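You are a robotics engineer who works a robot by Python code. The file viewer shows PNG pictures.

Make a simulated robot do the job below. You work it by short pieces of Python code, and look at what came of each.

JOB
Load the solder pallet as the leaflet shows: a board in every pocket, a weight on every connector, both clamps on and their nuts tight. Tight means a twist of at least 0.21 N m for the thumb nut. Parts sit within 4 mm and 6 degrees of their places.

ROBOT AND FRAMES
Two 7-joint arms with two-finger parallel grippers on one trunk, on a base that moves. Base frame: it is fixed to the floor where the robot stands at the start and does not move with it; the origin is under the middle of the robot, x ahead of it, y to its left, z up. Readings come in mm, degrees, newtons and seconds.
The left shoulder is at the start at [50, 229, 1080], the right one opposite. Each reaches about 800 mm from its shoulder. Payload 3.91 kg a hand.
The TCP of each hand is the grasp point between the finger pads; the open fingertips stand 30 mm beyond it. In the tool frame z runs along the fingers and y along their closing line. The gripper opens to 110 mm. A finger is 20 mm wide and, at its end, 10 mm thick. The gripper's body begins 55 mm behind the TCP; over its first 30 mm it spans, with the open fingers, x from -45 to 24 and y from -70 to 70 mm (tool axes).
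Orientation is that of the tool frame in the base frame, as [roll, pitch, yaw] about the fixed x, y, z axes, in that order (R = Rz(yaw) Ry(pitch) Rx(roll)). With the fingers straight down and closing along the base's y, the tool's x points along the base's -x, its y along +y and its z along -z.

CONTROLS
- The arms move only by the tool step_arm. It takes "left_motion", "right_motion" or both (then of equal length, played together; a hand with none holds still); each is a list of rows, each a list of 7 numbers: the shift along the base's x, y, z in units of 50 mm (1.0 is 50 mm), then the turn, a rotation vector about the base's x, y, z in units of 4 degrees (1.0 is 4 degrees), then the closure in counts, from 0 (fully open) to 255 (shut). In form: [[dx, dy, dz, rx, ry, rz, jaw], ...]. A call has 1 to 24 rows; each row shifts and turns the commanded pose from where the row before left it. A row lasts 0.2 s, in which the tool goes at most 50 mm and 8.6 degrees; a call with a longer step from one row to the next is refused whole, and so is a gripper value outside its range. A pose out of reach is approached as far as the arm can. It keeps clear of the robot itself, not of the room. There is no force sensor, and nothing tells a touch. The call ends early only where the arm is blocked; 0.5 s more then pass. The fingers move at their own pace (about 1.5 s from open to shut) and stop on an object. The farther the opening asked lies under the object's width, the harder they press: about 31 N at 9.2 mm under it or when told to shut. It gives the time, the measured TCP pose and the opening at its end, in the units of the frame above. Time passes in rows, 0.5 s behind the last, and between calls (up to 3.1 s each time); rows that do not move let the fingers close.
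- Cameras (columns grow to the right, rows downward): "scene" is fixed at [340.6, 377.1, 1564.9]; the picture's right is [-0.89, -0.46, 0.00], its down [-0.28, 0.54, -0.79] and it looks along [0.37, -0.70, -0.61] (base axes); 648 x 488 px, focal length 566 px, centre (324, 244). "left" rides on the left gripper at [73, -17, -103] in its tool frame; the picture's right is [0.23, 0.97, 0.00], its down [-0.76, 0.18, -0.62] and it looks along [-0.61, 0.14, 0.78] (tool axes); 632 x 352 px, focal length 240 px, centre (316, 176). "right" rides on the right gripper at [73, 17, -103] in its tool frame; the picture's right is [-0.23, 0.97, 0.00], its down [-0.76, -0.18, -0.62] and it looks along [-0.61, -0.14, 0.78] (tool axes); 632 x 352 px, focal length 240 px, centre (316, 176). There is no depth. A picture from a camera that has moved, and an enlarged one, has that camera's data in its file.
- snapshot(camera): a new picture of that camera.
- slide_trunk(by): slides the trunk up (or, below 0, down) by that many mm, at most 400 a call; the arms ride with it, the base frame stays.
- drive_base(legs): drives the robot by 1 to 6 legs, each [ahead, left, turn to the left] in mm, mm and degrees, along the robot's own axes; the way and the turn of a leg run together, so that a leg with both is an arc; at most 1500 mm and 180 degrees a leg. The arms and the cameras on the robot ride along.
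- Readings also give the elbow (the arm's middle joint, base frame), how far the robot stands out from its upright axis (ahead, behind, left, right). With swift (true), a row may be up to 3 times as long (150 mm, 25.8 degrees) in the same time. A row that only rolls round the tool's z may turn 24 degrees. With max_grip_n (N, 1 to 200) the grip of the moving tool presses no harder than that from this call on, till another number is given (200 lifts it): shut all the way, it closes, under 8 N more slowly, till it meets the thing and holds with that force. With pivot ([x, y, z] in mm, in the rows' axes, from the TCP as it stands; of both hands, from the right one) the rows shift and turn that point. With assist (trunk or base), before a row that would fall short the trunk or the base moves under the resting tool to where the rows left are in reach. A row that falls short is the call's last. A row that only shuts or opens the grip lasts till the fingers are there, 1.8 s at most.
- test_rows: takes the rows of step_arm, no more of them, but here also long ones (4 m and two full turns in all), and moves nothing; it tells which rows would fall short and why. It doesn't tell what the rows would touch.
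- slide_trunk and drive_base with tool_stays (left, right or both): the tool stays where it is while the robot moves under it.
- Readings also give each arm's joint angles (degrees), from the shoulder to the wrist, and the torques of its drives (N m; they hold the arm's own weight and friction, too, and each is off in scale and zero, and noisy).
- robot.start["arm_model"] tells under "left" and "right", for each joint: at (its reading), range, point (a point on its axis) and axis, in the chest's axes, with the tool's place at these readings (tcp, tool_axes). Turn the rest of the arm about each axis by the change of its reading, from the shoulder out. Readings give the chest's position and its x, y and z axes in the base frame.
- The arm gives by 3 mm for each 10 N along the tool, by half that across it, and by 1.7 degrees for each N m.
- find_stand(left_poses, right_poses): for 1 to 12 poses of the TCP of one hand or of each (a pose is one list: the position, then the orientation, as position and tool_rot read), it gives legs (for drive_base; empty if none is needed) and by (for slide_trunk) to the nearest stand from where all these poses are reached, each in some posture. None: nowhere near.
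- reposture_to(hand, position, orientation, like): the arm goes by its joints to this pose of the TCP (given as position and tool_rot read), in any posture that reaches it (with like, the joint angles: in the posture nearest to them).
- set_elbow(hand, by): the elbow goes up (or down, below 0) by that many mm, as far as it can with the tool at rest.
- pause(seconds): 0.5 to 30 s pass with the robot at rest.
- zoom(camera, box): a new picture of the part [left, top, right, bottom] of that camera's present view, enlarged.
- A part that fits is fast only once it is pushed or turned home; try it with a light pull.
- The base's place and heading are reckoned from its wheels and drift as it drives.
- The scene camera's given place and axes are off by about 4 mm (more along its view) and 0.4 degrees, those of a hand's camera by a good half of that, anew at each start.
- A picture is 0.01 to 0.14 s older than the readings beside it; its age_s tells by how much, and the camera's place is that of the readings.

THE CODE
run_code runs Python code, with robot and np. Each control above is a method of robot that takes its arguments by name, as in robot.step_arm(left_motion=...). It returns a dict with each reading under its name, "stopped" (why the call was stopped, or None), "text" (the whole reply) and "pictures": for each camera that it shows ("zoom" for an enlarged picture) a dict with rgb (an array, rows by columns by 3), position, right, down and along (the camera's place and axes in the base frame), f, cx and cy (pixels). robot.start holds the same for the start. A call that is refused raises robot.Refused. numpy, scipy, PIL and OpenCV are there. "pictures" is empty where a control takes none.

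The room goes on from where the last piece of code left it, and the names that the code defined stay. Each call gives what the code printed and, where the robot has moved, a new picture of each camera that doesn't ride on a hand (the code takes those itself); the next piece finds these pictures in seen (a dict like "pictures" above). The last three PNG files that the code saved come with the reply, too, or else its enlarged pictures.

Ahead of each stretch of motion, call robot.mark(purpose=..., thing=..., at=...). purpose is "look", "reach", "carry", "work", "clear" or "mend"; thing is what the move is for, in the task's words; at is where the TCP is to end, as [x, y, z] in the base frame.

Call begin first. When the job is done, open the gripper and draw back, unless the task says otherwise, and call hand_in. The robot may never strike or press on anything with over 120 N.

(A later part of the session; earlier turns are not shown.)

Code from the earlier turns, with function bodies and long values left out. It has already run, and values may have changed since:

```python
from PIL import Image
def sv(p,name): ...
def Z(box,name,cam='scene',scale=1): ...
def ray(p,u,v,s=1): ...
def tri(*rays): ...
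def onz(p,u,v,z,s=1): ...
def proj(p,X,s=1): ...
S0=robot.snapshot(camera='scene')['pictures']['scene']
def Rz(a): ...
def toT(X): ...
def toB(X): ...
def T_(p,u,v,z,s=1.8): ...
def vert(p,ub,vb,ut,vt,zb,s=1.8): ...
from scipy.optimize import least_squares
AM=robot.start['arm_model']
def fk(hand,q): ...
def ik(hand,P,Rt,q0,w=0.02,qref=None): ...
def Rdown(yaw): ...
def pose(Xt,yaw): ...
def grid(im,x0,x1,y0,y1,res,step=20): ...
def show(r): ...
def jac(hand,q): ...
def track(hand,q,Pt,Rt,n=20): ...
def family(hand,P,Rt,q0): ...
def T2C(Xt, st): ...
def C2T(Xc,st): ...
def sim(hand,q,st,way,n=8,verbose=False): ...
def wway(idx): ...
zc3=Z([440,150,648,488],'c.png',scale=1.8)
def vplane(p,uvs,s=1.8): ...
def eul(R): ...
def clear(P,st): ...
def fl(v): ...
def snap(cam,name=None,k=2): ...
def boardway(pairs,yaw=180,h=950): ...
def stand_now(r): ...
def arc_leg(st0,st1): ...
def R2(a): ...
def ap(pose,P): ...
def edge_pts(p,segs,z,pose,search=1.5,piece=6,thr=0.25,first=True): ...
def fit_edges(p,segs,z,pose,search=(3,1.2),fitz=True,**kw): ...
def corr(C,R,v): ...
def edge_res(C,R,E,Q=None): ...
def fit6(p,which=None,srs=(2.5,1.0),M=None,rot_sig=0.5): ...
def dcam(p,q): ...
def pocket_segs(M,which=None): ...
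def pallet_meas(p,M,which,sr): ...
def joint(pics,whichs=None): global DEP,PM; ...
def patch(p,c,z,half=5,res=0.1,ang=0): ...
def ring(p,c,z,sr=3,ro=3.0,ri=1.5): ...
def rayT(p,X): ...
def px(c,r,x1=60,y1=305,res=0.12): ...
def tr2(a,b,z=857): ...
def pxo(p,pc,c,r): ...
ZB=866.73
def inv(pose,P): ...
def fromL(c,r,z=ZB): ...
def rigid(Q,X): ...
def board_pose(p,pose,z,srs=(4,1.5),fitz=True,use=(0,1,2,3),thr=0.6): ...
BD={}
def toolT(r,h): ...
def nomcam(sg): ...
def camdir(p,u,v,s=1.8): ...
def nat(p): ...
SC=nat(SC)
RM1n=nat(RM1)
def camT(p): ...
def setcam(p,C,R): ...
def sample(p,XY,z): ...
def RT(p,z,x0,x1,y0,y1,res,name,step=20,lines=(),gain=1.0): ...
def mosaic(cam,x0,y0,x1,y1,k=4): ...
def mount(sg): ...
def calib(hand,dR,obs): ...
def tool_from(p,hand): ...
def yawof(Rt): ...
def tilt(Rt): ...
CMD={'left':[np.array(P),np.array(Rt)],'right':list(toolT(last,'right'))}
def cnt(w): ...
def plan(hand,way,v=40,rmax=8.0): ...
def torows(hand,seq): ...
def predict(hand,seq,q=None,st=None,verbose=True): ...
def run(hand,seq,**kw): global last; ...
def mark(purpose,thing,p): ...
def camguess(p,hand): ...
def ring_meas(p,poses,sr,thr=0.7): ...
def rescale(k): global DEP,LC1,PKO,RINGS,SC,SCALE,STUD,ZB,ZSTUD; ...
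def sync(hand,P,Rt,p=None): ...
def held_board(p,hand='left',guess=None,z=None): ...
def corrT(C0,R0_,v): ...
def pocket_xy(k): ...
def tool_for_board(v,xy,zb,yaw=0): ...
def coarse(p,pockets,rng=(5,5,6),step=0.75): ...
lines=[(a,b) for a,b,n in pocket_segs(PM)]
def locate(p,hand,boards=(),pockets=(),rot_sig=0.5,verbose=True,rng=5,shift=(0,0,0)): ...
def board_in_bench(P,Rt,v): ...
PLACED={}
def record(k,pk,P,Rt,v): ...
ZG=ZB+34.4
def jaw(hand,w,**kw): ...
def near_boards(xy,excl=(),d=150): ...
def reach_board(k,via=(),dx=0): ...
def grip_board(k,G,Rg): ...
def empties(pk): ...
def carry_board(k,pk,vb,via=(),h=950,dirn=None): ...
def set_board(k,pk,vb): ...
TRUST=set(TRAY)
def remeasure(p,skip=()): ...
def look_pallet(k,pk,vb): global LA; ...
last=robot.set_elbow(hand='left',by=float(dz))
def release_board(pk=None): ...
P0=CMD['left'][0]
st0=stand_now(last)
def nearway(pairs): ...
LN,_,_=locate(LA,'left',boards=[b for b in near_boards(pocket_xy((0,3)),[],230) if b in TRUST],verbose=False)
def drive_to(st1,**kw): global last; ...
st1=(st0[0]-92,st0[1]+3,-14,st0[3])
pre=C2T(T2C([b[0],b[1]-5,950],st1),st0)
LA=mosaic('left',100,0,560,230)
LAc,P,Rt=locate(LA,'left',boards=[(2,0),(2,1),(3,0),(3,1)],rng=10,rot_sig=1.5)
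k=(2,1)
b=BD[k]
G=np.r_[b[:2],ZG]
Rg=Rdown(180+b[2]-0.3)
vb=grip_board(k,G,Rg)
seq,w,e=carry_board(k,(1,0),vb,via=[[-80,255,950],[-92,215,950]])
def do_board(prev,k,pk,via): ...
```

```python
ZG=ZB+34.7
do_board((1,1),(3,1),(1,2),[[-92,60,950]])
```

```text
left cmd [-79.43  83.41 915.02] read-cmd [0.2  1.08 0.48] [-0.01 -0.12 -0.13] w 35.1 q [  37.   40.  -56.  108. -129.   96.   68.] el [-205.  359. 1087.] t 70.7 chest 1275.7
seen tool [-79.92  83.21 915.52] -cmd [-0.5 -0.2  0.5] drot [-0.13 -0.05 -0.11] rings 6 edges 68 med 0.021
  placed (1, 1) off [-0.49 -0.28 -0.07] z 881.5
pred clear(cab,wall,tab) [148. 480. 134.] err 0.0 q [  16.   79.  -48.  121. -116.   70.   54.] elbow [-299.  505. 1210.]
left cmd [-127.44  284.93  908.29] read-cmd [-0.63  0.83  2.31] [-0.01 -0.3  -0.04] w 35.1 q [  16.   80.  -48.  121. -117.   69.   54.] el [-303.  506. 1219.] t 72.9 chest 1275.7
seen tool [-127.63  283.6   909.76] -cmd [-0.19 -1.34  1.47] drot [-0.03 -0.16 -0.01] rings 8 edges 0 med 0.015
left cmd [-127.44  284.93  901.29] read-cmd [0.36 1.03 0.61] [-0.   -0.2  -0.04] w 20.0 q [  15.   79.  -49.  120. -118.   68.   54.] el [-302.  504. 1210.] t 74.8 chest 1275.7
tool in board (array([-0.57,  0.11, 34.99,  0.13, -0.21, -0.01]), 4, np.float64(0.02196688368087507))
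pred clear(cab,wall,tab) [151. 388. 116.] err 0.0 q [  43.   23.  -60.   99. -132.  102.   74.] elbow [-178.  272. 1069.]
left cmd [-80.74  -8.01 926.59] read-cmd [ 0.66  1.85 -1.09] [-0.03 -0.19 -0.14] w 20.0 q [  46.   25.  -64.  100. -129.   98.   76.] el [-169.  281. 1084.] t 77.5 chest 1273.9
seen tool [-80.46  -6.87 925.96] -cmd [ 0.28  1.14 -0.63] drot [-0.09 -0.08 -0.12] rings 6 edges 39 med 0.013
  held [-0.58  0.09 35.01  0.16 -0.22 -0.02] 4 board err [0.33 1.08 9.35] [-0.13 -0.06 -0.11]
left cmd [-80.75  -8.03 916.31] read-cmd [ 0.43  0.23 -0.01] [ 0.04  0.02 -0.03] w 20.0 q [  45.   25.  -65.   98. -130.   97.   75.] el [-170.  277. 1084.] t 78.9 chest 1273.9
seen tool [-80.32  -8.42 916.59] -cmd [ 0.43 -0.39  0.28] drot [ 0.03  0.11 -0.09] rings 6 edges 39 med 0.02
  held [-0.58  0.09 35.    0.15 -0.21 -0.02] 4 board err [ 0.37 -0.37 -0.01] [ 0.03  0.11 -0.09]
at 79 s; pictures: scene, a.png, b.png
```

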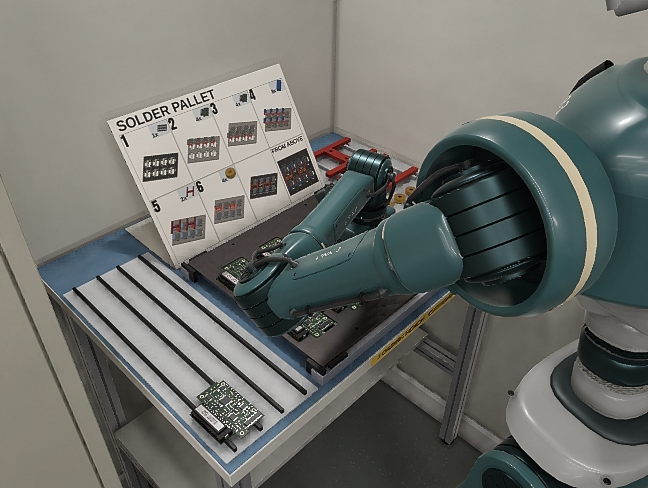

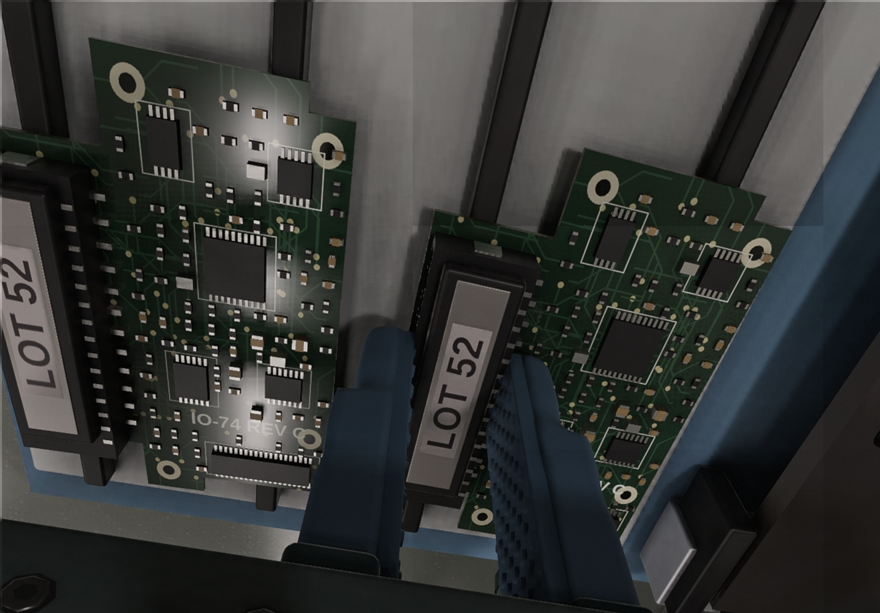

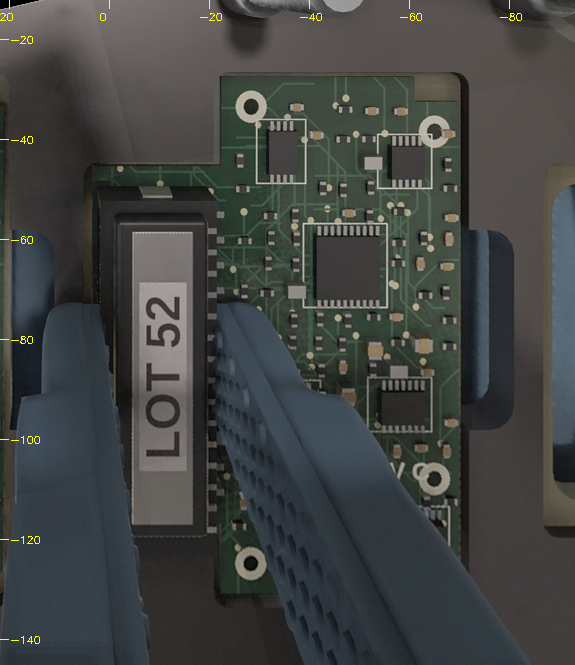

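```python
do_board((1,2),(3,0),(1,3),[[-92,-30,950]])
```

```text
left cmd [-80.75  -8.03 916.31] read-cmd [ 0.15  0.46 -0.11] [-0.06  0.02 -0.03] w 35.1 q [  45.   25.  -65.   98. -130.   97.   76.] el [-173.  276. 1081.] t 80.1 chest 1273.9
seen tool [-80.71  -8.13 916.41] -cmd [ 0.04 -0.11  0.1 ] drot [-0.09  0.07 -0.06] rings 5 edges 39 med 0.024
  placed (1, 2) off [-0.11 -0.12 -0.01] z 881.55
pred clear(cab,wall,tab) [104. 387. 130.] err 0.0 q [  18.   93.  -57.  115. -105.   54.   43.] elbow [-320.  519. 1279.]
left cmd [-128.51  373.48  908.29] read-cmd [-2.08  0.65 -0.59] [ 0.3  -0.19 -0.03] w 35.1 q [  17.   94.  -57.  115. -106.   53.   43.] el [-318.  515. 1287.] t 83.1 chest 1273.9
seen tool [-130.63  371.12  908.12] -cmd [-2.13 -2.36 -0.17] drot [ 0.37 -0.16 -0.08] rings 3 edges 0 med 0.003
left cmd [-128.51  373.48  901.29] read-cmd [1.01 2.53 0.71] [-0.1   0.2  -0.13] w 19.9 q [  17.   92.  -57.  113. -106.   53.   42.] el [-314.  516. 1275.] t 84.7 chest 1273.9
tool in board (array([ 1.13,  0.2 , 34.98, -0.02,  0.28, -0.02]), 4, np.float64(0.028767289797372086))
pred clear(cab,wall,tab) [104. 297. 126.] err 0.0 q [  50.    8.  -65.   83. -131.   99.   76.] elbow [-163.  187. 1082.]
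left cmd [-79.04 -99.24 926.58] read-cmd [-0.28  1.89  1.42] [-0.28  0.22  0.17] w 19.9 q [  52.   10.  -69.   84. -128.   96.   78.] el [-152.  193. 1097.] t 88.4 chest 1274.9
seen tool [-78.47 -97.21 927.67] -cmd [0.58 2.03 1.09] drot [-0.35  0.32  0.18] rings 6 edges 0 med 0.013
  held [ 1.14  0.2  34.94 -0.04  0.28 -0.02] 4 board err [ 0.38  1.83 11.13] [-0.32  0.32  0.19]
left cmd [-79.04 -99.24 916.24] read-cmd [-0.2   0.24  0.06] [ 0.04 -0.08  0.17] w 19.9 q [  52.   10.  -70.   82. -129.   95.   78.] el [-157.  192. 1095.] t 89.3 chest 1274.9
seen tool [-77.7  -99.31 916.47] -cmd [ 1.34 -0.07  0.22] drot [-0.03  0.04  0.19] rings 5 edges 0 med 0.008
  held [ 1.14  0.19 34.95 -0.03  0.28 -0.02] 4 board err [ 1.32 -0.09 -0.08] [-0.04  0.04  0.19]
at 89 s; pictures: scene, a.png, b.png
```

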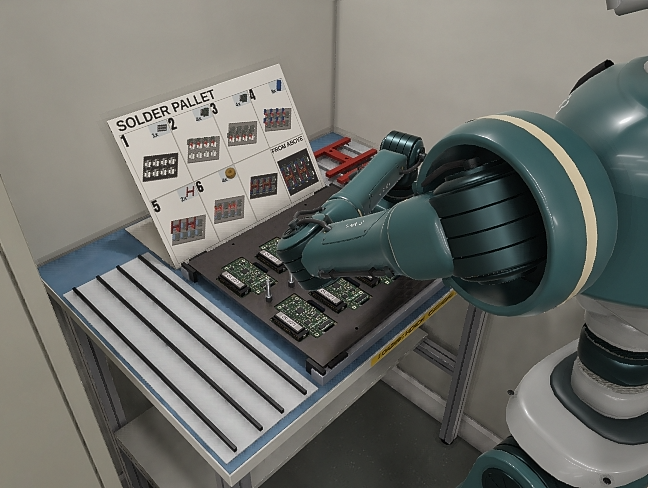

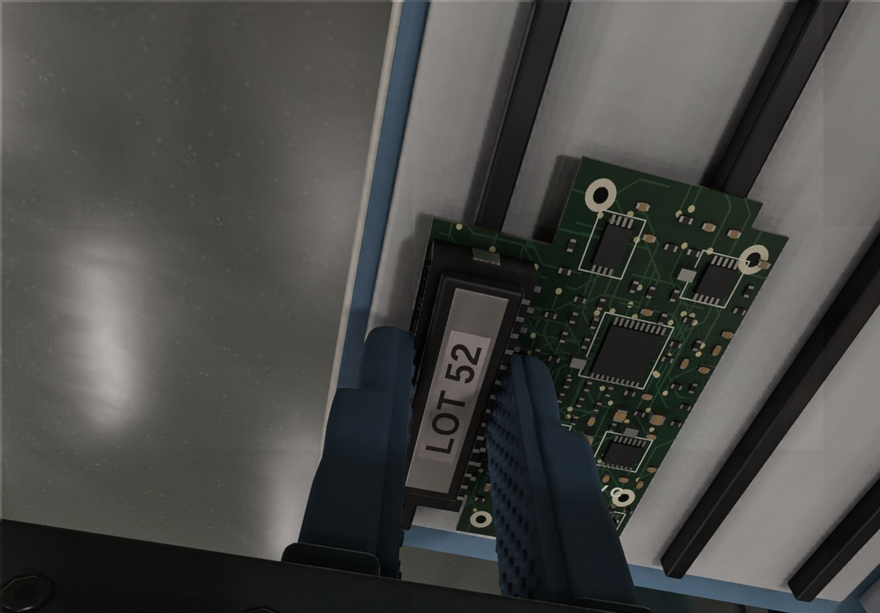

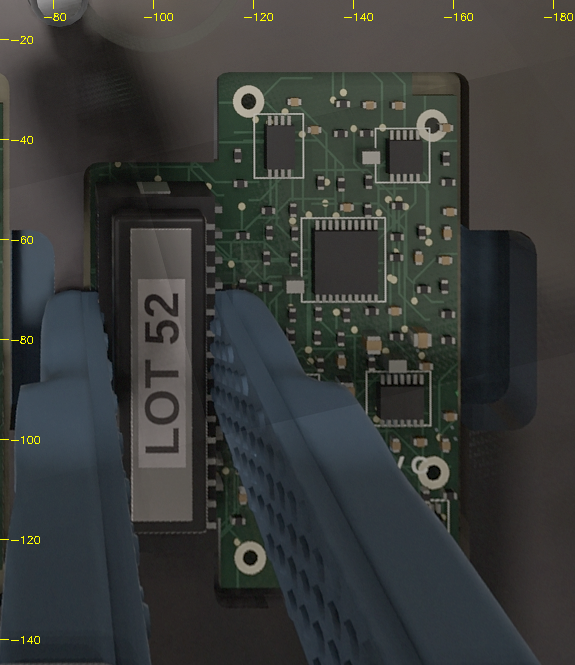

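```python
release_board((1,3))
RM2=mosaic('right',100,0,632,235,k=5)
Image.fromarray(RM2['rgb'][:1175,500:]).resize((1330,587),Image.LANCZOS).save('a.png')
RT(SC,868,-200,380,-460,-190,0.5,'b.png');
RT(LN,868,-100,140,-460,-190,0.3,'c.png');
```

```text
left cmd [-79.04 -99.24 916.24] read-cmd [-0.17  0.15  0.06] [ 0.04 -0.08  0.17] w 35.0 q [  52.   10.  -70.   82. -129.   95.   78.] el [-160.  192. 1090.] t 90.1 chest 1274.9
seen tool [-77.71 -99.33 916.46] -cmd [ 1.33 -0.09  0.21] drot [-0.05  0.05  0.19] rings 4 edges 0 med 0.007
  placed (1, 3) off [ 1.32 -0.11  0.21] z 881.61
at 90 s; pictures: scene, a.png, b.png, c.png
```

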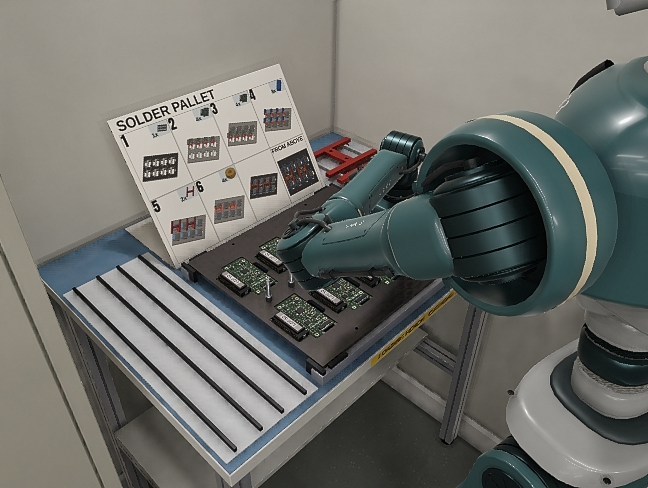

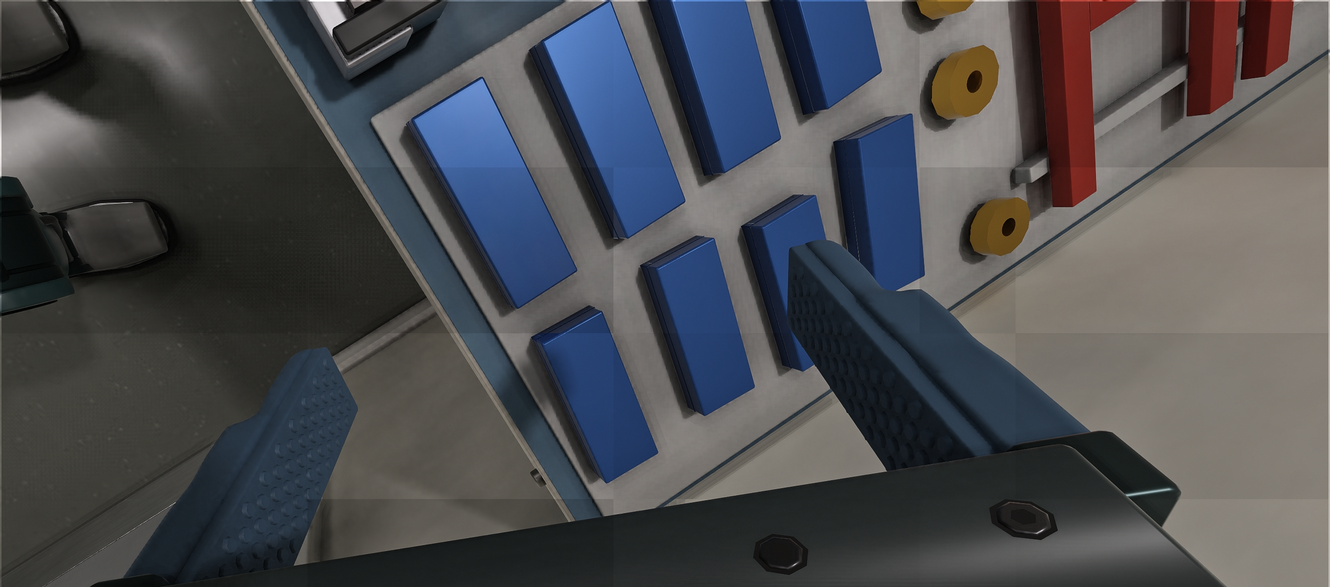

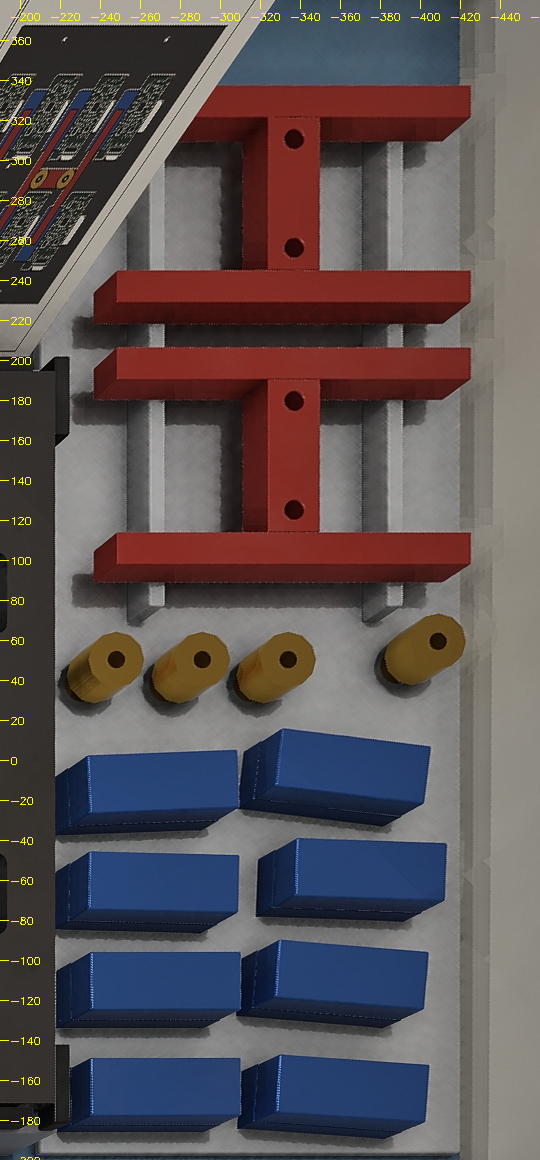

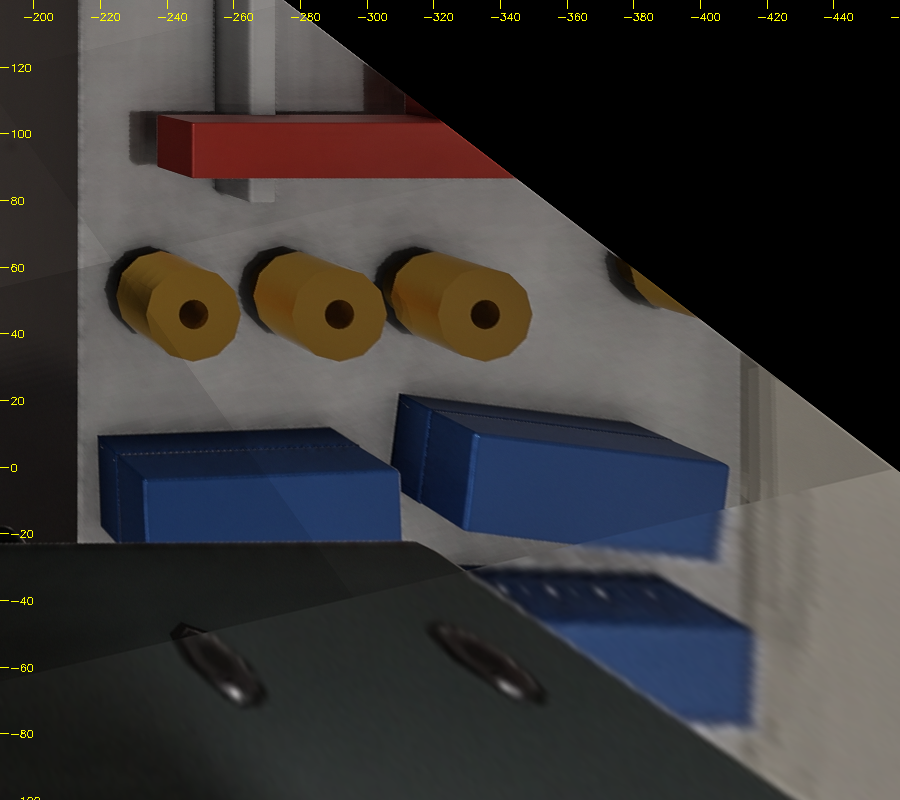

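```python
def pS(c,r): return [380-r*0.5,-190-c*0.5,868]
def pN(c,r): return [140-r*0.3,-190-c*0.3,868]
def t2(a,b): return tri(rayT(SC,pS(*a)),rayT(LN,pN(*b)))
for a,b in [((116.5,659.5),(193.5,314.5)),((202.5,659.5),(339.5,314.5)),((288.5,659.5),(485,314.5))]: print('nut',t2(a,b))
print('w',t2((282,729),(474,435)),t2((430,746.5),(728,466)),t2((89,756.5),(145,479)),t2((237,750),(400,469)))
print('clamp top',t2((116,533),(193,123)),t2((116,564),(193,178)),'bottom',t2((93,551),(158,116)),t2((93,582),(158,167)))
print('w bottom',t2((242,776),(400,394)))
RT(SC,872,-190,90,-440,-210,0.25,'a.png',gain=1.4);
```

```text
nut (array([  47.58, -244.63,  870.97]), array([0.03, 0.03]))
nut (array([  47.6 , -287.48,  870.98]), array([0.06, 0.06]))
nut (array([  47.59, -330.27,  870.98]), array([0.04, 0.04]))
w (array([  12.56, -326.34,  871.44]), array([0., 0.])) (array([   3.79, -399.89,  871.67]), array([0.15, 0.15])) (array([  -0.86, -230.58,  871.02]), array([0.15, 0.15])) (array([   2.5 , -304.66,  871.17]), array([0.22, 0.22]))
clamp top (array([ 105.32, -238.01,  876.38]), array([0.24, 0.24])) (array([  89.84, -237.81,  876.56]), array([0.25, 0.25])) bottom (array([ 105.15, -237.52,  867.51]), array([0.27, 0.27])) (array([  89.77, -237.68,  867.37]), array([0.26, 0.26]))
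w bottom (array([   7.64, -336.66,  849.8 ]), array([0.9, 0.9]))
at 90 s; pictures: a.png
```

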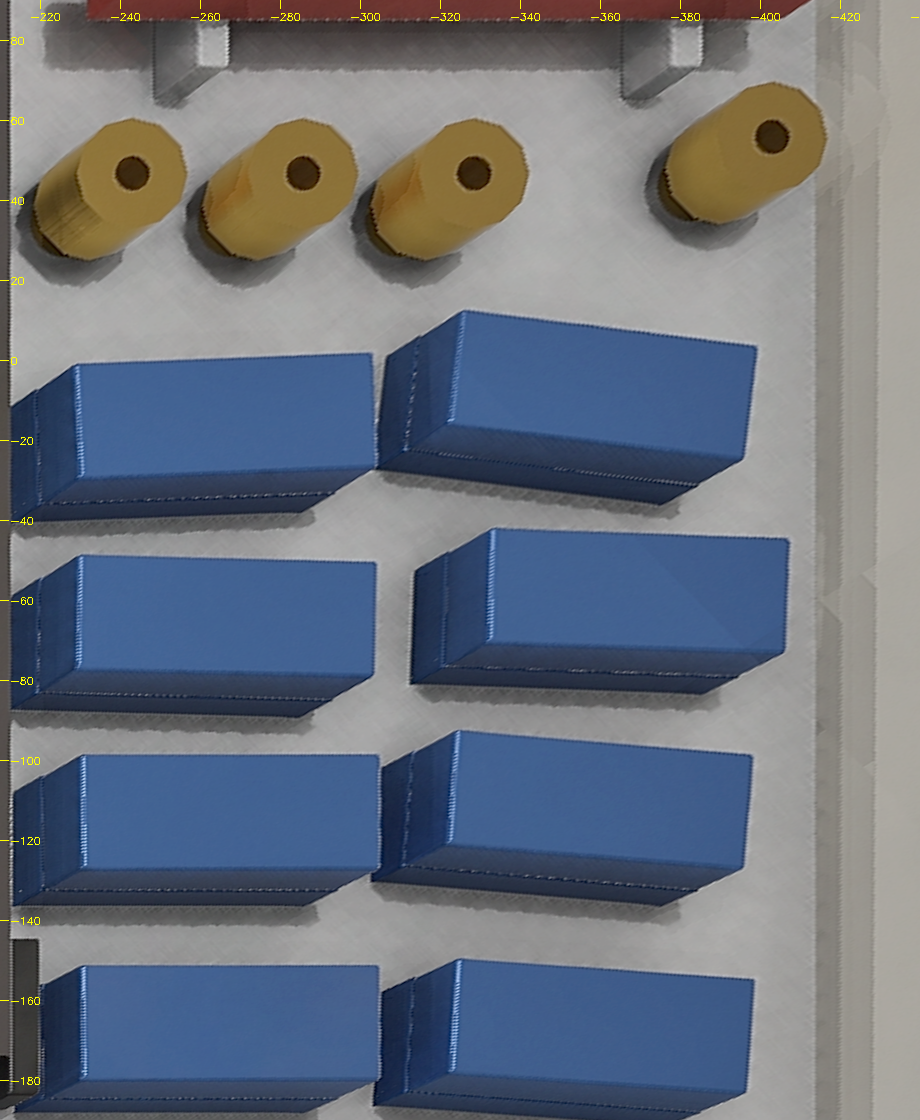

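```python
zbb=nat(Z([215,105,295,175],'a.png',cam='right',scale=1.8))
zg=nat(Z([340,120,450,230],'b.png',scale=1.8))
Image.fromarray(S0['rgb'][120:400,500:648]).resize((148*4,280*4),Image.LANCZOS).save('c.png')
```

```text
at 90 s; pictures: a.png, b.png, c.png
```

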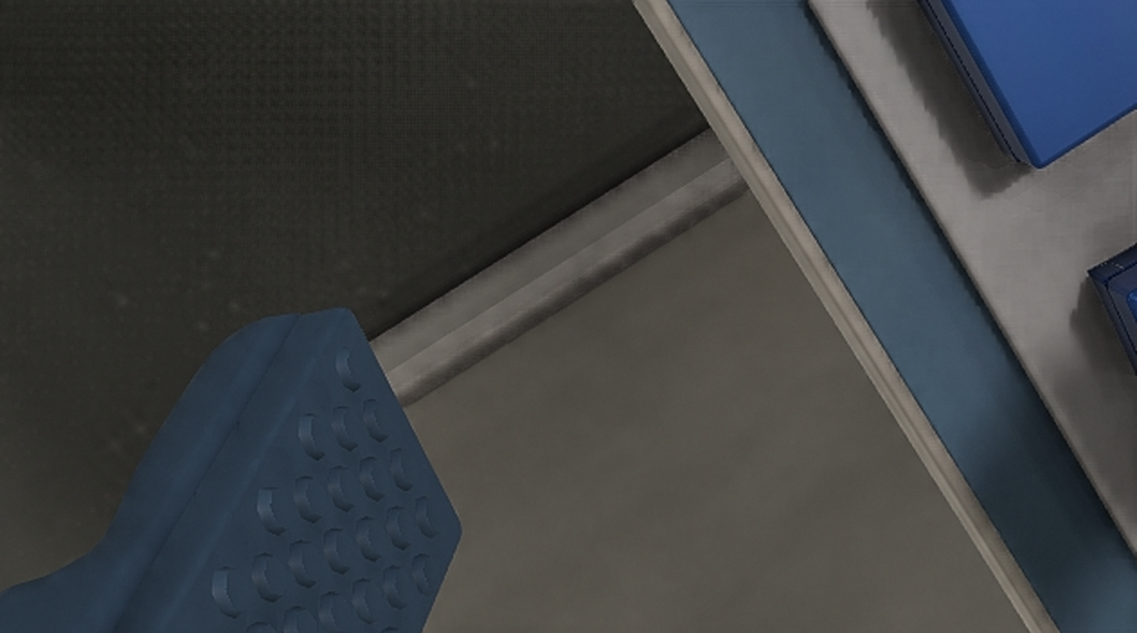

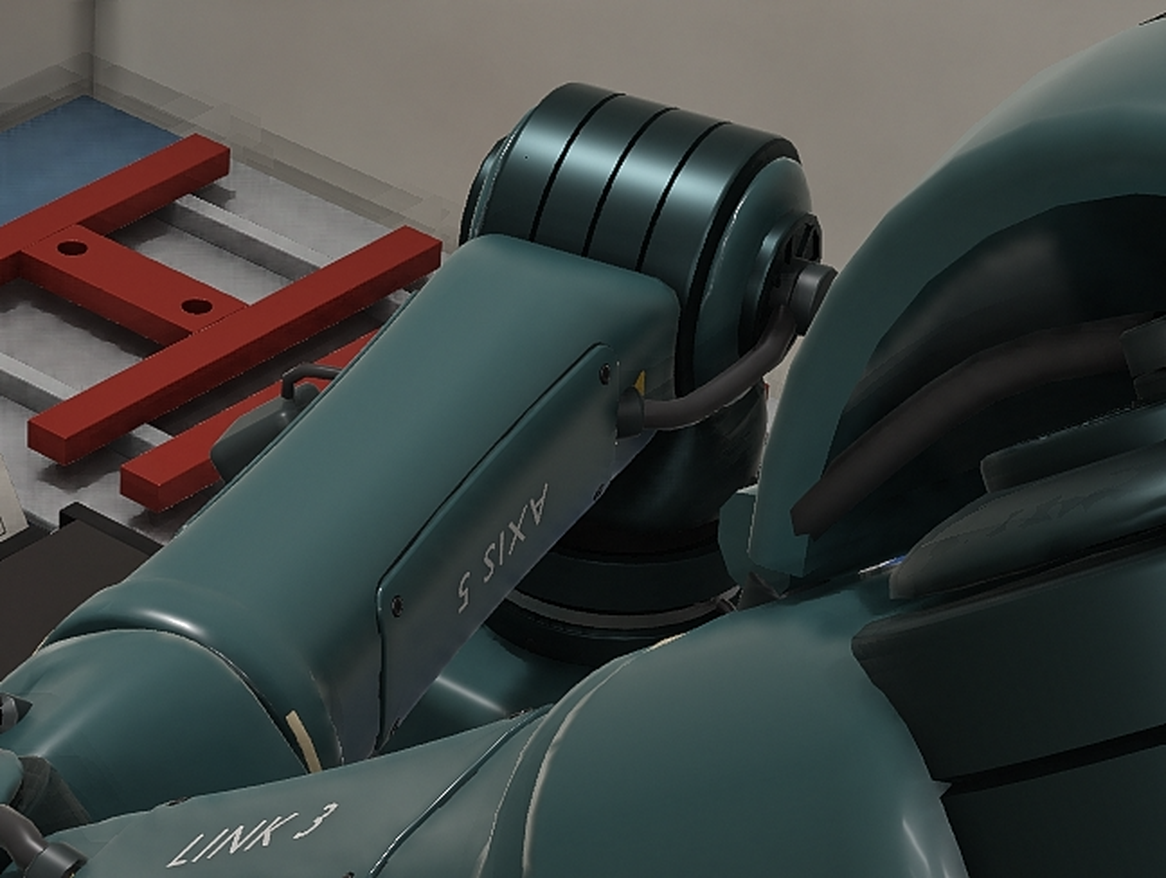

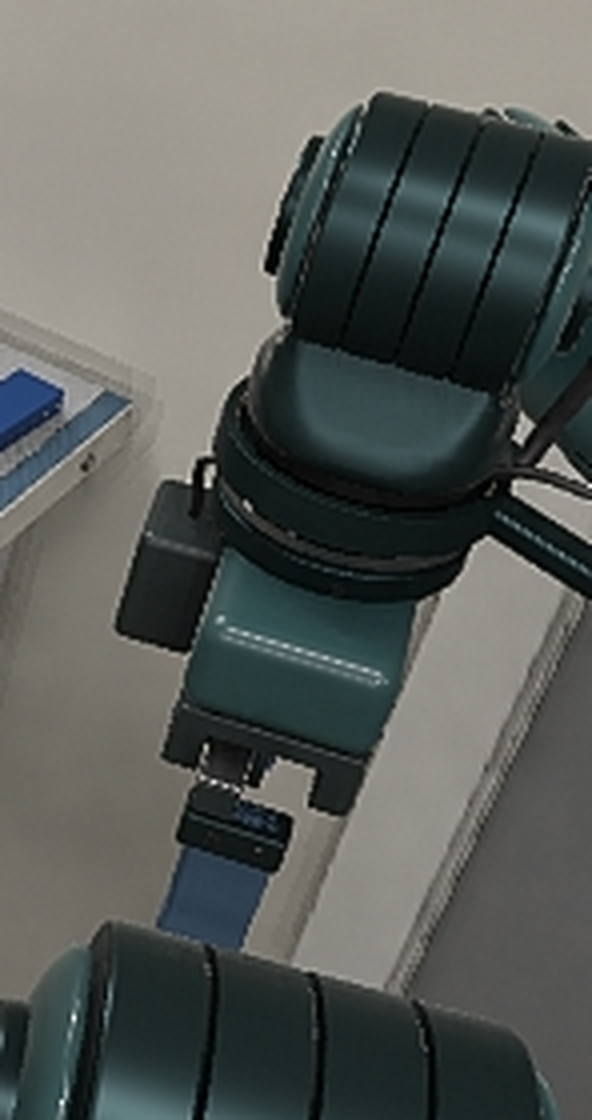

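```python
def ony(p,u,v,y,s=1.8):
    o,d=ray(p,u,v,s); return o+d*(y-o[1])/d[1]
for a,b,c in [((371,341),(388,376),(405,405)),((708,127),(728,157),(748,187))]:
    A=onz(zbb,*a,3,1.8); B=ony(zbb,*b,A[1]); Cc=onz(zbb,*c,B[2],1.8); print(A,B,Cc)
zc3c=setcam(zc3,*camT(SC))
for z in (0,4): print('baseboard scene',onz(zc3c,475,597,z,1.8),onz(zc3c,725,780,z,1.8))
print('table corner',onz(zc3c,867,183,855,1.8))
print('scene cam',camT(SC)[0],toT(S0['position']))
# weights
WL,WW,ZW=74.0,29.0,871.3
def rect_segs(L,W,m=3):
    return [((L/2,-W/2+m),(L/2,W/2-m),(1,0)),((-L/2,-W/2+m),(-L/2,W/2-m),(-1,0)),((-L/2+m,W/2),(L/2-m,W/2),(0,1)),((-L/2+m,-W/2),(L/2-m,-W/2),(0,-1))]
def pS2(c,r):
    X=np.array([90-r*0.25,-210-c*0.25]); C=camT(SC)[0]; return C[:2]+(X-C[:2])*(C[2]-ZW)/(C[2]-872)
cor=[[(77,365),(372,353),(376,465),(81,477)],[(80,555),(377,562),(374,674),(77,667)],[(83,755),(379,755),(379,868),(83,868)],[(83,966),(379,966),(379,1079),(83,1079)],
     [(464,310),(757,346),(744,459),(450,423)],[(492,528),(789,539),(784,652),(488,641)],[(457,730),(753,755),(743,867),(448,843)],[(459,959),(754,980),(747,1092),(451,1071)]]
WP=[]
for c in cor:
    X=np.array([pS2(*u) for u in c]); d=(X[0]+X[3]-X[1]-X[2])/2
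    WP.append(np.r_[X.mean(0),np.degrees(np.arctan2(d[1],d[0]))]); print(WP[-1],np.linalg.norm(d),np.linalg.norm((X[0]+X[1]-X[2]-X[3])/2))
```

```text
[-359.25 -444.07    3.  ] [-350.57 -444.07   95.01] [-352.39 -459.04   95.01]
[-164.08 -444.16    3.  ] [-167.71 -444.16   90.3 ] [-167.36 -460.52   90.3 ]
baseboard scene [ 152.24 -446.37    0.  ] [-233.69 -444.38    0.  ]
baseboard scene [ 150.37 -443.66    4.  ] [-234.58 -441.67    4.  ]
table corner [-204.37 -437.7   855.  ]
scene cam [-580.24  613.55 1564.24] [-577.76  611.39 1569.2 ]
[ -13.18 -267.52   92.33] 73.88563031251697 28.046183448605216
[ -63.1  -267.64   88.65] 74.34572339786138 28.038366942007777
[-112.4  -268.64   90.  ] 74.07482971113325 28.27856674783129
[-165.21 -268.64   90.  ] 74.07482971113325 28.27856674783129
[  -5.54 -361.92   83.01] 73.99965231337185 28.47965959486758
[ -56.97 -370.56   87.88] 74.25100194234261 28.30098095891518
[-109.21 -361.05   85.26] 74.2034376256414 28.253641213814515
[-165.96 -361.67   85.94] 74.13620499351022 28.09108615321092
at 90 s; pictures: none, as the robot has not moved
```

```python
RANGE0={h:[list(a) for a in AM[h]['range']] for h in AM}
def softlim(on):
    for h in AM:
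        AM[h]['range']=[list(a) for a in RANGE0[h]]
        if on: AM[h]['range'][5]=[-104,104]
def clear(P,st):
    Pt=C2T(P,st); a=np.linspace(0,1,8)[:,None]
    pts=np.vstack([Pt[1]+(Pt[3]-Pt[1])*a,Pt[3]+(Pt[5]-Pt[3])*a])
    rad=np.r_[np.full(8,63),np.linspace(63,48,8)]
    cab=np.hypot(np.maximum(-25-pts[:,0],0),np.maximum(487-pts[:,1],0))-rad
    wall=pts[:,1]+np.where(pts[:,0]<-380,440,457)-rad
    tab=np.hypot(np.maximum(-202-pts[:,0],0),np.maximum(pts[:,2]-np.where(pts[:,0]>-100,945,905),0))-rad
    return np.array([cab.min(),wall.min(),tab.min()])
def wway(idx,py=-180):
    way=[]
    for k,p in idx:
        w=WP[k][:2];p=pocket_xy(p)
        way+=[[*w,930,-90],[*w,893,-90],[*w,945,-90],[*p,965,py],[*p,925,py],[*p,960,py]]
    return way
widx=[(4,(0,0)),(0,(0,1)),(5,(0,2)),(1,(0,3)),(6,(1,0)),(2,(1,1)),(7,(1,2)),(3,(1,3))]
softlim(True)
for st in [(-420,209,0,1275),(-470,190,15,1275),(-420,250,0,1275),(-470,230,15,1275),(-400,240,-10,1275),(-500,200,25,1275)]:
    P=T2C([-80,-250,960],st)
    q,e=ik('right',P,Rz(-st[2])@Rdown(-90),[20,55,-25,110,-120,100,-60],w=0.05)
    r1=sim('right',q,st,wway(widx),5)
    print(st,'S',C2T([50,-229,0],st)[:2],q,'\n   ',*r1[1:])
```

```text
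(-420, 209, 0, 1275) S [-370.  -20.] [ -10.65   62.63    8.18  108.06 -116.72   94.84  -77.66] 
    [264.54  38.4   90.  ] 1.8249023596203118 [  -5.91   11.74  -94.97   65.25 -126.88   47.53 -103.97] [ 60.52 103.16   4.74 128.86 -86.87 101.63  85.95]
(-470, 190, 15, 1275) S [-362.43  -18.26] [ -26.5    47.53   37.36  109.17 -124.95  104.    -83.59] 
    [264.53  38.4   90.  ] 74.93948694643254 [ -66.     26.71  -77.69   66.78 -126.76  -23.81 -161.71] [ 58.03 147.    40.08 130.15  99.19 101.74  96.47]
(-420, 250, 0, 1275) S [-370.   21.] [ -11.68   61.69   13.19  101.7  -117.2    95.39  -85.82] 
    [264.54  38.4   90.  ] 2.740798352521925 [  -6.01   17.85  -97.26   53.65 -126.48   47.98 -113.08] [ 62.3  103.35   8.58 127.93 -81.68  99.85  84.06]
(-470, 230, 15, 1275) S [-362.43   21.74] [ -26.17   47.39   41.6   102.92 -125.83  104.    -91.38] 
    [264.53  38.4   90.  ] 57.698031279454625 [ -66.     33.23  -85.24   55.7  -126.39    2.68 -116.5 ] [ 56.86 147.    50.55 129.38 -47.54 101.53 102.15]
(-400, 240, -10, 1275) S [-390.53    5.8 ] [  16.93   63.74  -20.39  100.39 -114.95   92.91  -81.71] 
    [264.54  38.4   90.  ] 1.908250685050592 [  20.98    4.58 -101.96   51.94 -129.     55.42 -111.1 ] [ 72.47  91.17 -21.91 124.08 -89.97 101.62  81.23]
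(-500, 200, 25, 1275) S [-357.91   13.59] [ -35.71   41.66   53.55  105.05 -125.49  104.    -89.85] 
    [264.53  38.4   90.  ] 79.5326795782411 [ -65.61   40.85  -93.35   59.47 -164.    -29.26 -116.44] [ 53.6  146.85  52.82 130.39 -44.01 101.73 142.38]
at 90 s; pictures: none, as the robot has not moved
```

```python
zr1=Z([205,128,265,183],'a.png',cam='right',scale=1.8)
zr2=Z([395,85,455,140],'b.png',cam='right',scale=1.8)
RT(RM2,ZW,-190,90,-440,-210,0.25,'c.png',gain=1.3,lines=[(ap(w,a),ap(w,b)) for w in WP for a,b,n in rect_segs(74.1,28.2,0)]);
```

```text
at 90 s; pictures: a.png, b.png, c.png
```

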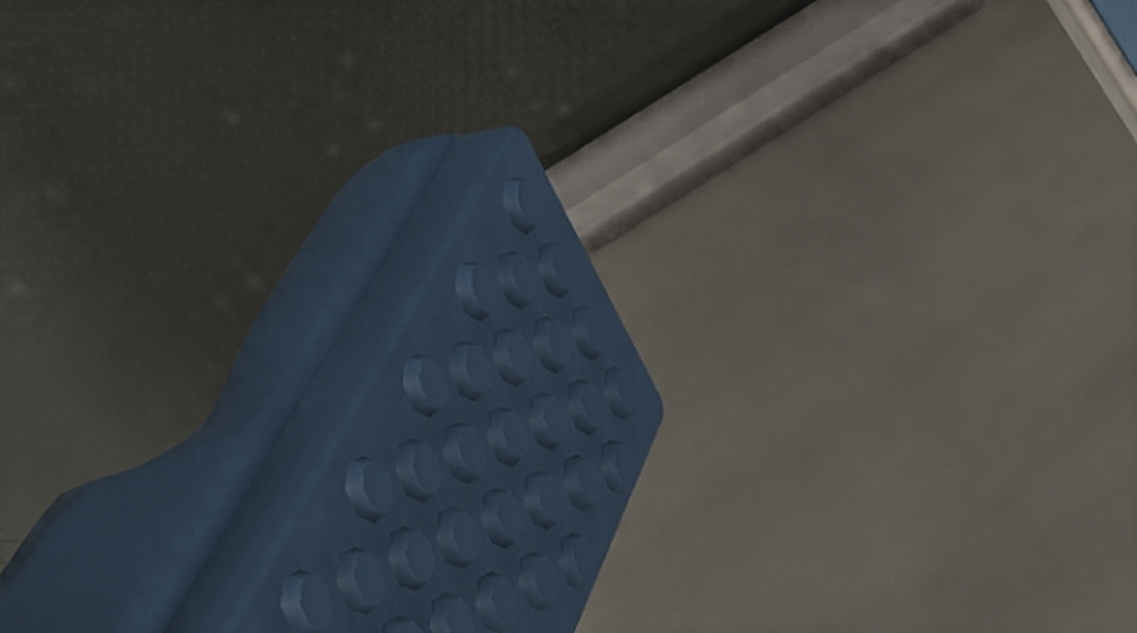

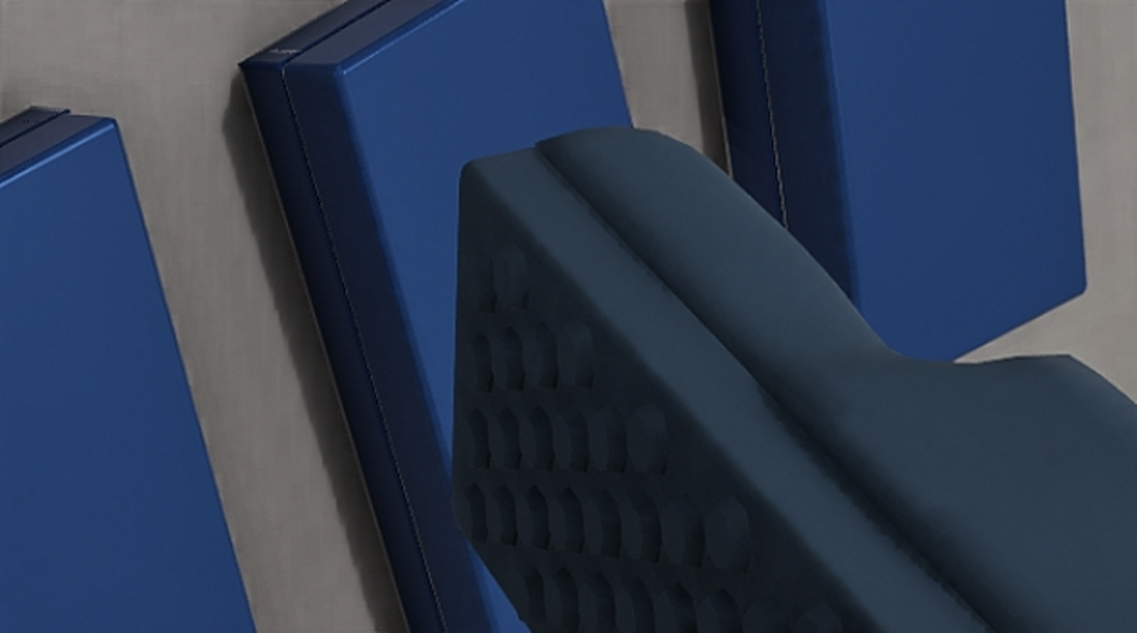

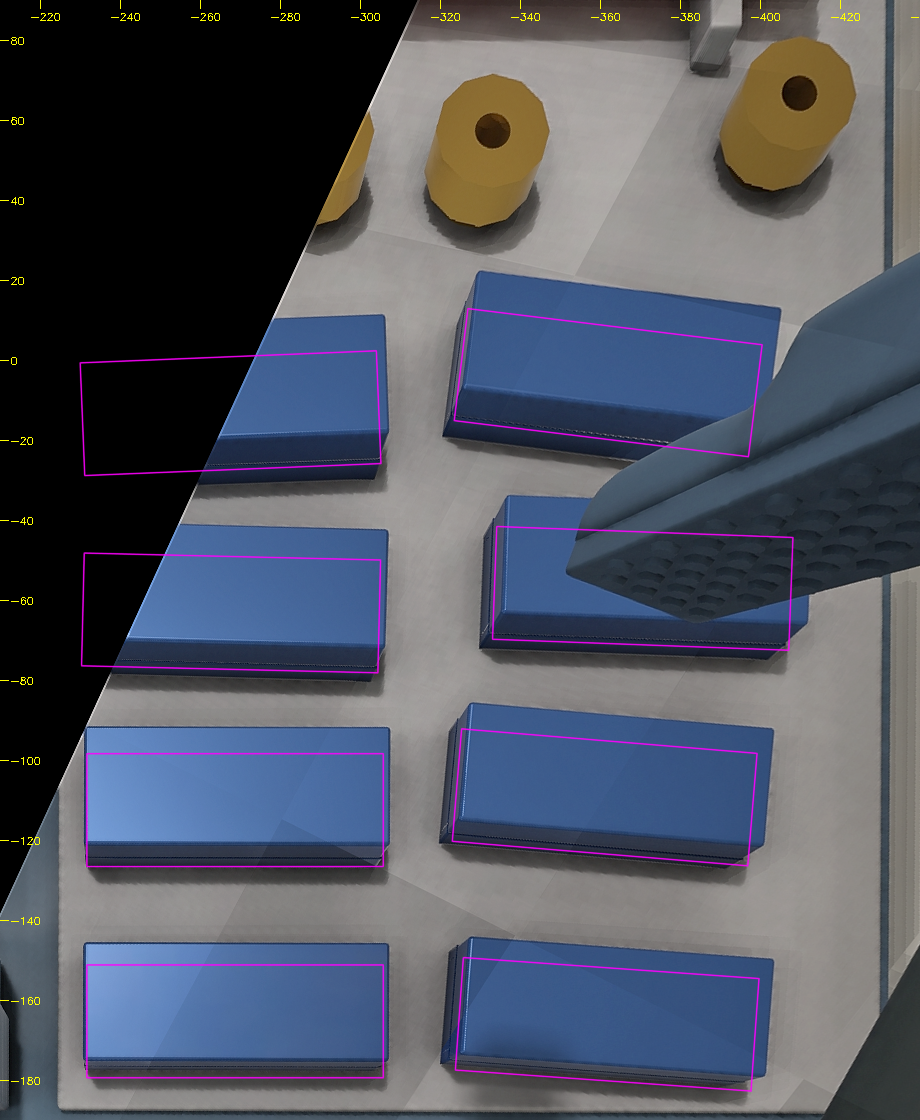

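```python
WL,WW=74.1,28.2
def rect_meas(p,pose,z,sr,L=None,W=None,skip=()):
    C,R=camT(p); out=[]
    segs=[(ap(pose,a),ap(pose,b),R2(pose[2])@np.array(n,float)) for i,(a,b,n) in enumerate(rect_segs(L or WL,W or WW)) if i not in skip]
    for e in edge_pts(p,segs,z,(0,0,0),sr,first=False,thr=0.2,piece=7):
        d=(np.r_[e[3],z]-C)@R; out.append((e[0],e[1],e[2],z,d/d[2]))
    return out
def fit_rect(p,pose,z,srs=(1.5,0.8),fitz=False,fitsize=False):
    pose=np.array(pose,float); C,R=camT(p); L,W=WL,WW
    for sr in srs:
        E=rect_meas(p,pose,z,sr,L,W); N=np.array([e[2] for e in E]); Q=inv(pose,np.array([e[1] for e in E])); Nl=N@R2(pose[2])
        def f(v):
            E2=[(e[0],e[1],e[2],z+v[3],e[4]) for e in E]
            return np.r_[edge_res(C,R,E2,ap(v[:3],Q+Nl*np.array([v[4],v[5]])/2)),v[3]*(0.01 if fitz else 50),v[4:]*(0.01 if fitsize else 50)]
        r=least_squares(f,np.r_[pose,0,0,0],loss='cauchy',f_scale=0.2); pose=r.x[:3]; z+=r.x[3]; L+=r.x[4]; W+=r.x[5]
    return pose,z,L,W,len(E),np.median(abs(r.fun[:len(E)]))
for i in range(8):
    r=fit_rect(SC,WP[i],ZW,srs=(0.9,0.7),fitsize=True); print(r); WP[i]=r[0]
obsR=[(camdir(zr1,521,124),(10,-55.0,30)),(camdir(zr1,667,410),(-10,-55.0,30)),(camdir(zr2,460,164),(10,55.0,30)),(camdir(zr2,452,522),(-10,55.0,30))]
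calib('right',np.eye(3),obsR)
def fit_cam_rects(p,idx,v0=np.zeros(6),srs=(2,1,0.7)):
    C0,R0_=camT(p); v=np.array(v0,float); p=setcam(p,*corr(C0,R0_,v))
    for sr in srs:
        E=sum([rect_meas(p,WP[i],ZW,sr) for i in idx],[])
        r=least_squares(lambda v:np.r_[edge_res(*corr(C0,R0_,v),E),v[:3]*0.005,v[3:]*0.1],v,loss='soft_l1' if sr>1.5 else 'cauchy',f_scale=0.15); v=r.x
        p=setcam(p,*corr(C0,R0_,v))
    return p,v,len(E),np.median(abs(r.fun[:len(E)]))
RM2c,v,n,med=fit_cam_rects(RM2,range(8),[-4,0,-4,0,0,0]); print(v,n,med)
RM1c,v,n,med=fit_cam_rects(RM1n,range(8),[4,8,0,0,0,0],srs=(3,2,1,0.7)); print(v,n,med)
```

```text
(array([ -12.95, -267.1 ,   92.38]), np.float64(871.3000001459437), np.float64(74.75071881469754), np.float64(28.096025835507405), 26, np.float64(0.04953001635405122))
(array([ -63.  , -267.27,   88.75]), np.float64(871.3000001177477), np.float64(74.73691303431795), np.float64(28.09843914003652), 26, np.float64(0.03963662042502214))
(array([-112.12, -268.54,   90.22]), np.float64(871.3000001341793), np.float64(75.21649611632672), np.float64(28.120024967051904), 26, np.float64(0.04260259404682604))
(array([-164.87, -268.53,   90.21]), np.float64(871.3000001725526), np.float64(75.24235266733119), np.float64(28.140350977455167), 26, np.float64(0.06435291292535411))
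(array([  -5.36, -361.53,   83.05]), np.float64(871.3000002272254), np.float64(74.7367340526402), np.float64(28.376889957185316), 26, np.float64(0.03964602505374297))
(array([ -56.72, -370.33,   88.26]), np.float64(871.3000002073354), np.float64(74.79360543679016), np.float64(28.100377186852146), 26, np.float64(0.07254806465505445))
(array([-109.04, -360.79,   85.45]), np.float64(871.3000001683434), np.float64(74.75912822517037), np.float64(28.029392961307693), 26, np.float64(0.06510033056516606))
(array([-165.69, -361.27,   86.15]), np.float64(871.3000001319598), np.float64(74.78217084503109), np.float64(28.05669928726907), 26, np.float64(0.04665253216908548))
mount [ 69.83  12.82 -99.54] [-0.18  0.    0.6  -0.11 -0.45  0.02  0.03  0.08]
[-3.43 -1.39 -5.08  0.27  0.11  0.35] 175 0.058762126343058114
[ 3.88  8.36 -1.8   0.14 -0.15  0.31] 190 0.15578556266783566
at 90 s; pictures: none, as the robot has not moved
```

```python
softlim(False)
st0=stand_now(last); st1=(-422,222,-3,st0[3])
pre=C2T(T2C([-115,375,1000],st1),st0); print(pre)
P0=CMD['left'][0]
mark('clear','board',pre)
seq=plan('left',[dict(p=P0+[0,0,18],v=18),dict(p=P0+[-8,15,42],v=28),dict(p=pre,R=Rdown(172),v=42)])
q1,w,e=predict('left',seq); assert w.min()>15 and e<2
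print('left after drive',clear(fk('left',q1)[2],st1),C2T(fk('left',q1)[2][3],st1),'right hand',C2T(T2C(toT(last['right_position']),st0),st1))
run('left',seq)
mark('reach','weight',[-64,-13,992])
drive_to(st1)
RA=mosaic('right',60,0,632,235)
Image.fromarray(RA['rgb'][:940,240:]).resize((1373,564),Image.LANCZOS).save('a.png')
```

```text
[-178.57  101.69 1000.  ]
pred clear(cab,wall,tab) [134. 310. 117.] err 0.0 q [  43.   48.  -60.  135. -117.  105.   82.] elbow [-198.  393. 1120.]
left after drive [ 63.57 783.92 152.39] [-190.46  657.54 1120.39] right hand [-63.18 -18.67 991.8 ]
left cmd [-178.57  101.69 1000.  ] read-cmd [-0.45  0.43  1.2 ] [-0.14 -0.28 -0.15] w 35.0 q [  50.   51.  -69.  136. -115.   99.   84.] el [-189.  400. 1150.] t 92.3 chest 1275.4
leg [ 54.9 222.5  11. ]
left T [-118.96  346.1  1000.4 ] rot [-179.8, -0.3, -14.8] w 35.0 q [50.2, 51.3, -68.8, 135.7, -115.1, 99.0, 83.7] elbowT [-179.78  637.27 1149.5 ]
right T [-73.02 -48.11 991.7 ] rot [158.2, -11.8, 72.3] w 110.0 q [-0.5, 12.9, 0.8, 133.8, -154.4, 108.4, -75.1] elbowT [-377.94 -108.39  975.2 ]
t 98.8 stop stopped in leg 1: the robot was blocked (the scanner: something stands in the base's way); the commanded pose is now the measured one baseT [-425.22  198.8 ] -3.8 out [440.0, 295.0, 525.0, 353.0] chest z 1275.0
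Traceback (most recent call last):
  File "code70", line 12, in <module>
    drive_to(st1)
    ~~~~~~~~^^^^^
  File "code58", line 10, in drive_to
    if last['stopped']: raise RuntimeError(last['text'])
                        ^^^^^^^^^^^^^^^^^^^^^^^^^^^^^^^^
RuntimeError: time_s: 98.8
left_position: [702.8, -9.8, 996.1]
left_tool_rot: [-179.8, -0.3, -14.8]
left_gripper_width: 35.0
left_joint angles: [50.2, 51.3, -68.8, 135.7, -115.1, 99.0, 83.7]
left_joint torques: [8.11, 2.51, 3.81, 2.77, -0.11, -0.1, 0.1]
left_elbow: [729.0, 286.5, 1145.2]
right_position: [632.5, -400.4, 987.4]
right_tool_rot: [158.2, -11.8, 72.3]
right_gripper_width: 110.0
right_joint angles: [-0.5, 12.9, 0.8, 133.8, -154.4, 108.4, -75.1]
right_joint torques: [6.02, 1.08, 0.99, 4.89, 0.14, -0.37, 0.09]
right_elbow: [323.2, -369.7, 970.9]
trunk travel left (down, up): [-496.0, 7.0]
robot x, y, heading: [367.0, -62.0, -20.7]
stands out: [440.0, 295.0, 525.0, 353.0]
chest position: [365.6, -67.2, 1275.0]
chest axes: [[0.9354, -0.3535, 0.0], [0.3535, 0.9354, 0.0], [0.0, 0.0, 1.0]]
stopped in leg 1: the robot was blocked (the scanner: something stands in the base's way); the commanded pose is now the measured one
at 99 s; pictures: scene
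```

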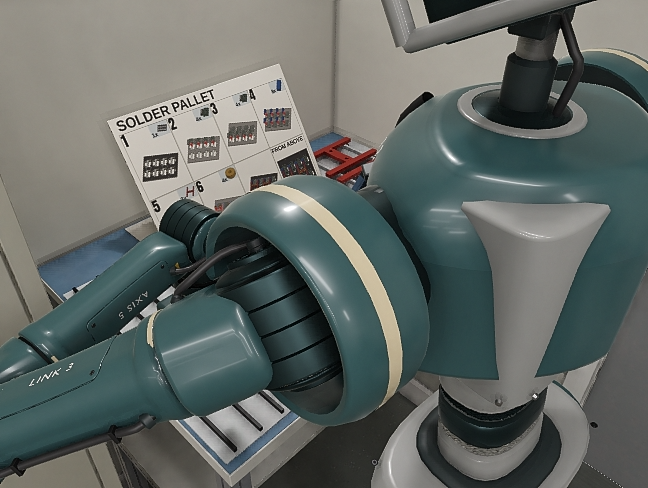

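```python
for h in CMD: CMD[h]=list(toolT(last,h))
RA=mosaic('right',20,0,632,235)
Image.fromarray(RA['rgb'][:940,80:]).resize((1373,527),Image.LANCZOS).save('a.png')
print(TRUST,PLACED)
RAc,P,Rt=locate(RA,'right',boards=list(PLACED.values()),rng=12,rot_sig=1.5)
print(dcam(RA,RAc))
RT(RAc,882,-150,140,-200,120,0.3,'b.png',gain=1.3,lines=lines);
```

```text
{(0, 1), (1, 0), (2, 1), (0, 0), (3, 1), (1, 1), (2, 0), (3, 0)} {(0, 0): (0, 0), (0, 1): (0, 1), (0, 2): (1, 0), (0, 3): (1, 1), (1, 0): (2, 1), (1, 1): (2, 0), (1, 2): (3, 1), (1, 3): (3, 0)}
seen tool [-74.87 -48.5  991.57] -cmd [-1.85 -0.39 -0.13] drot [ 0.1   0.04 -0.12] rings 14 edges 0 med 0.018
[-5.18 -1.48 -4.82  0.17  0.05 -0.05]
at 99 s; pictures: a.png, b.png
```

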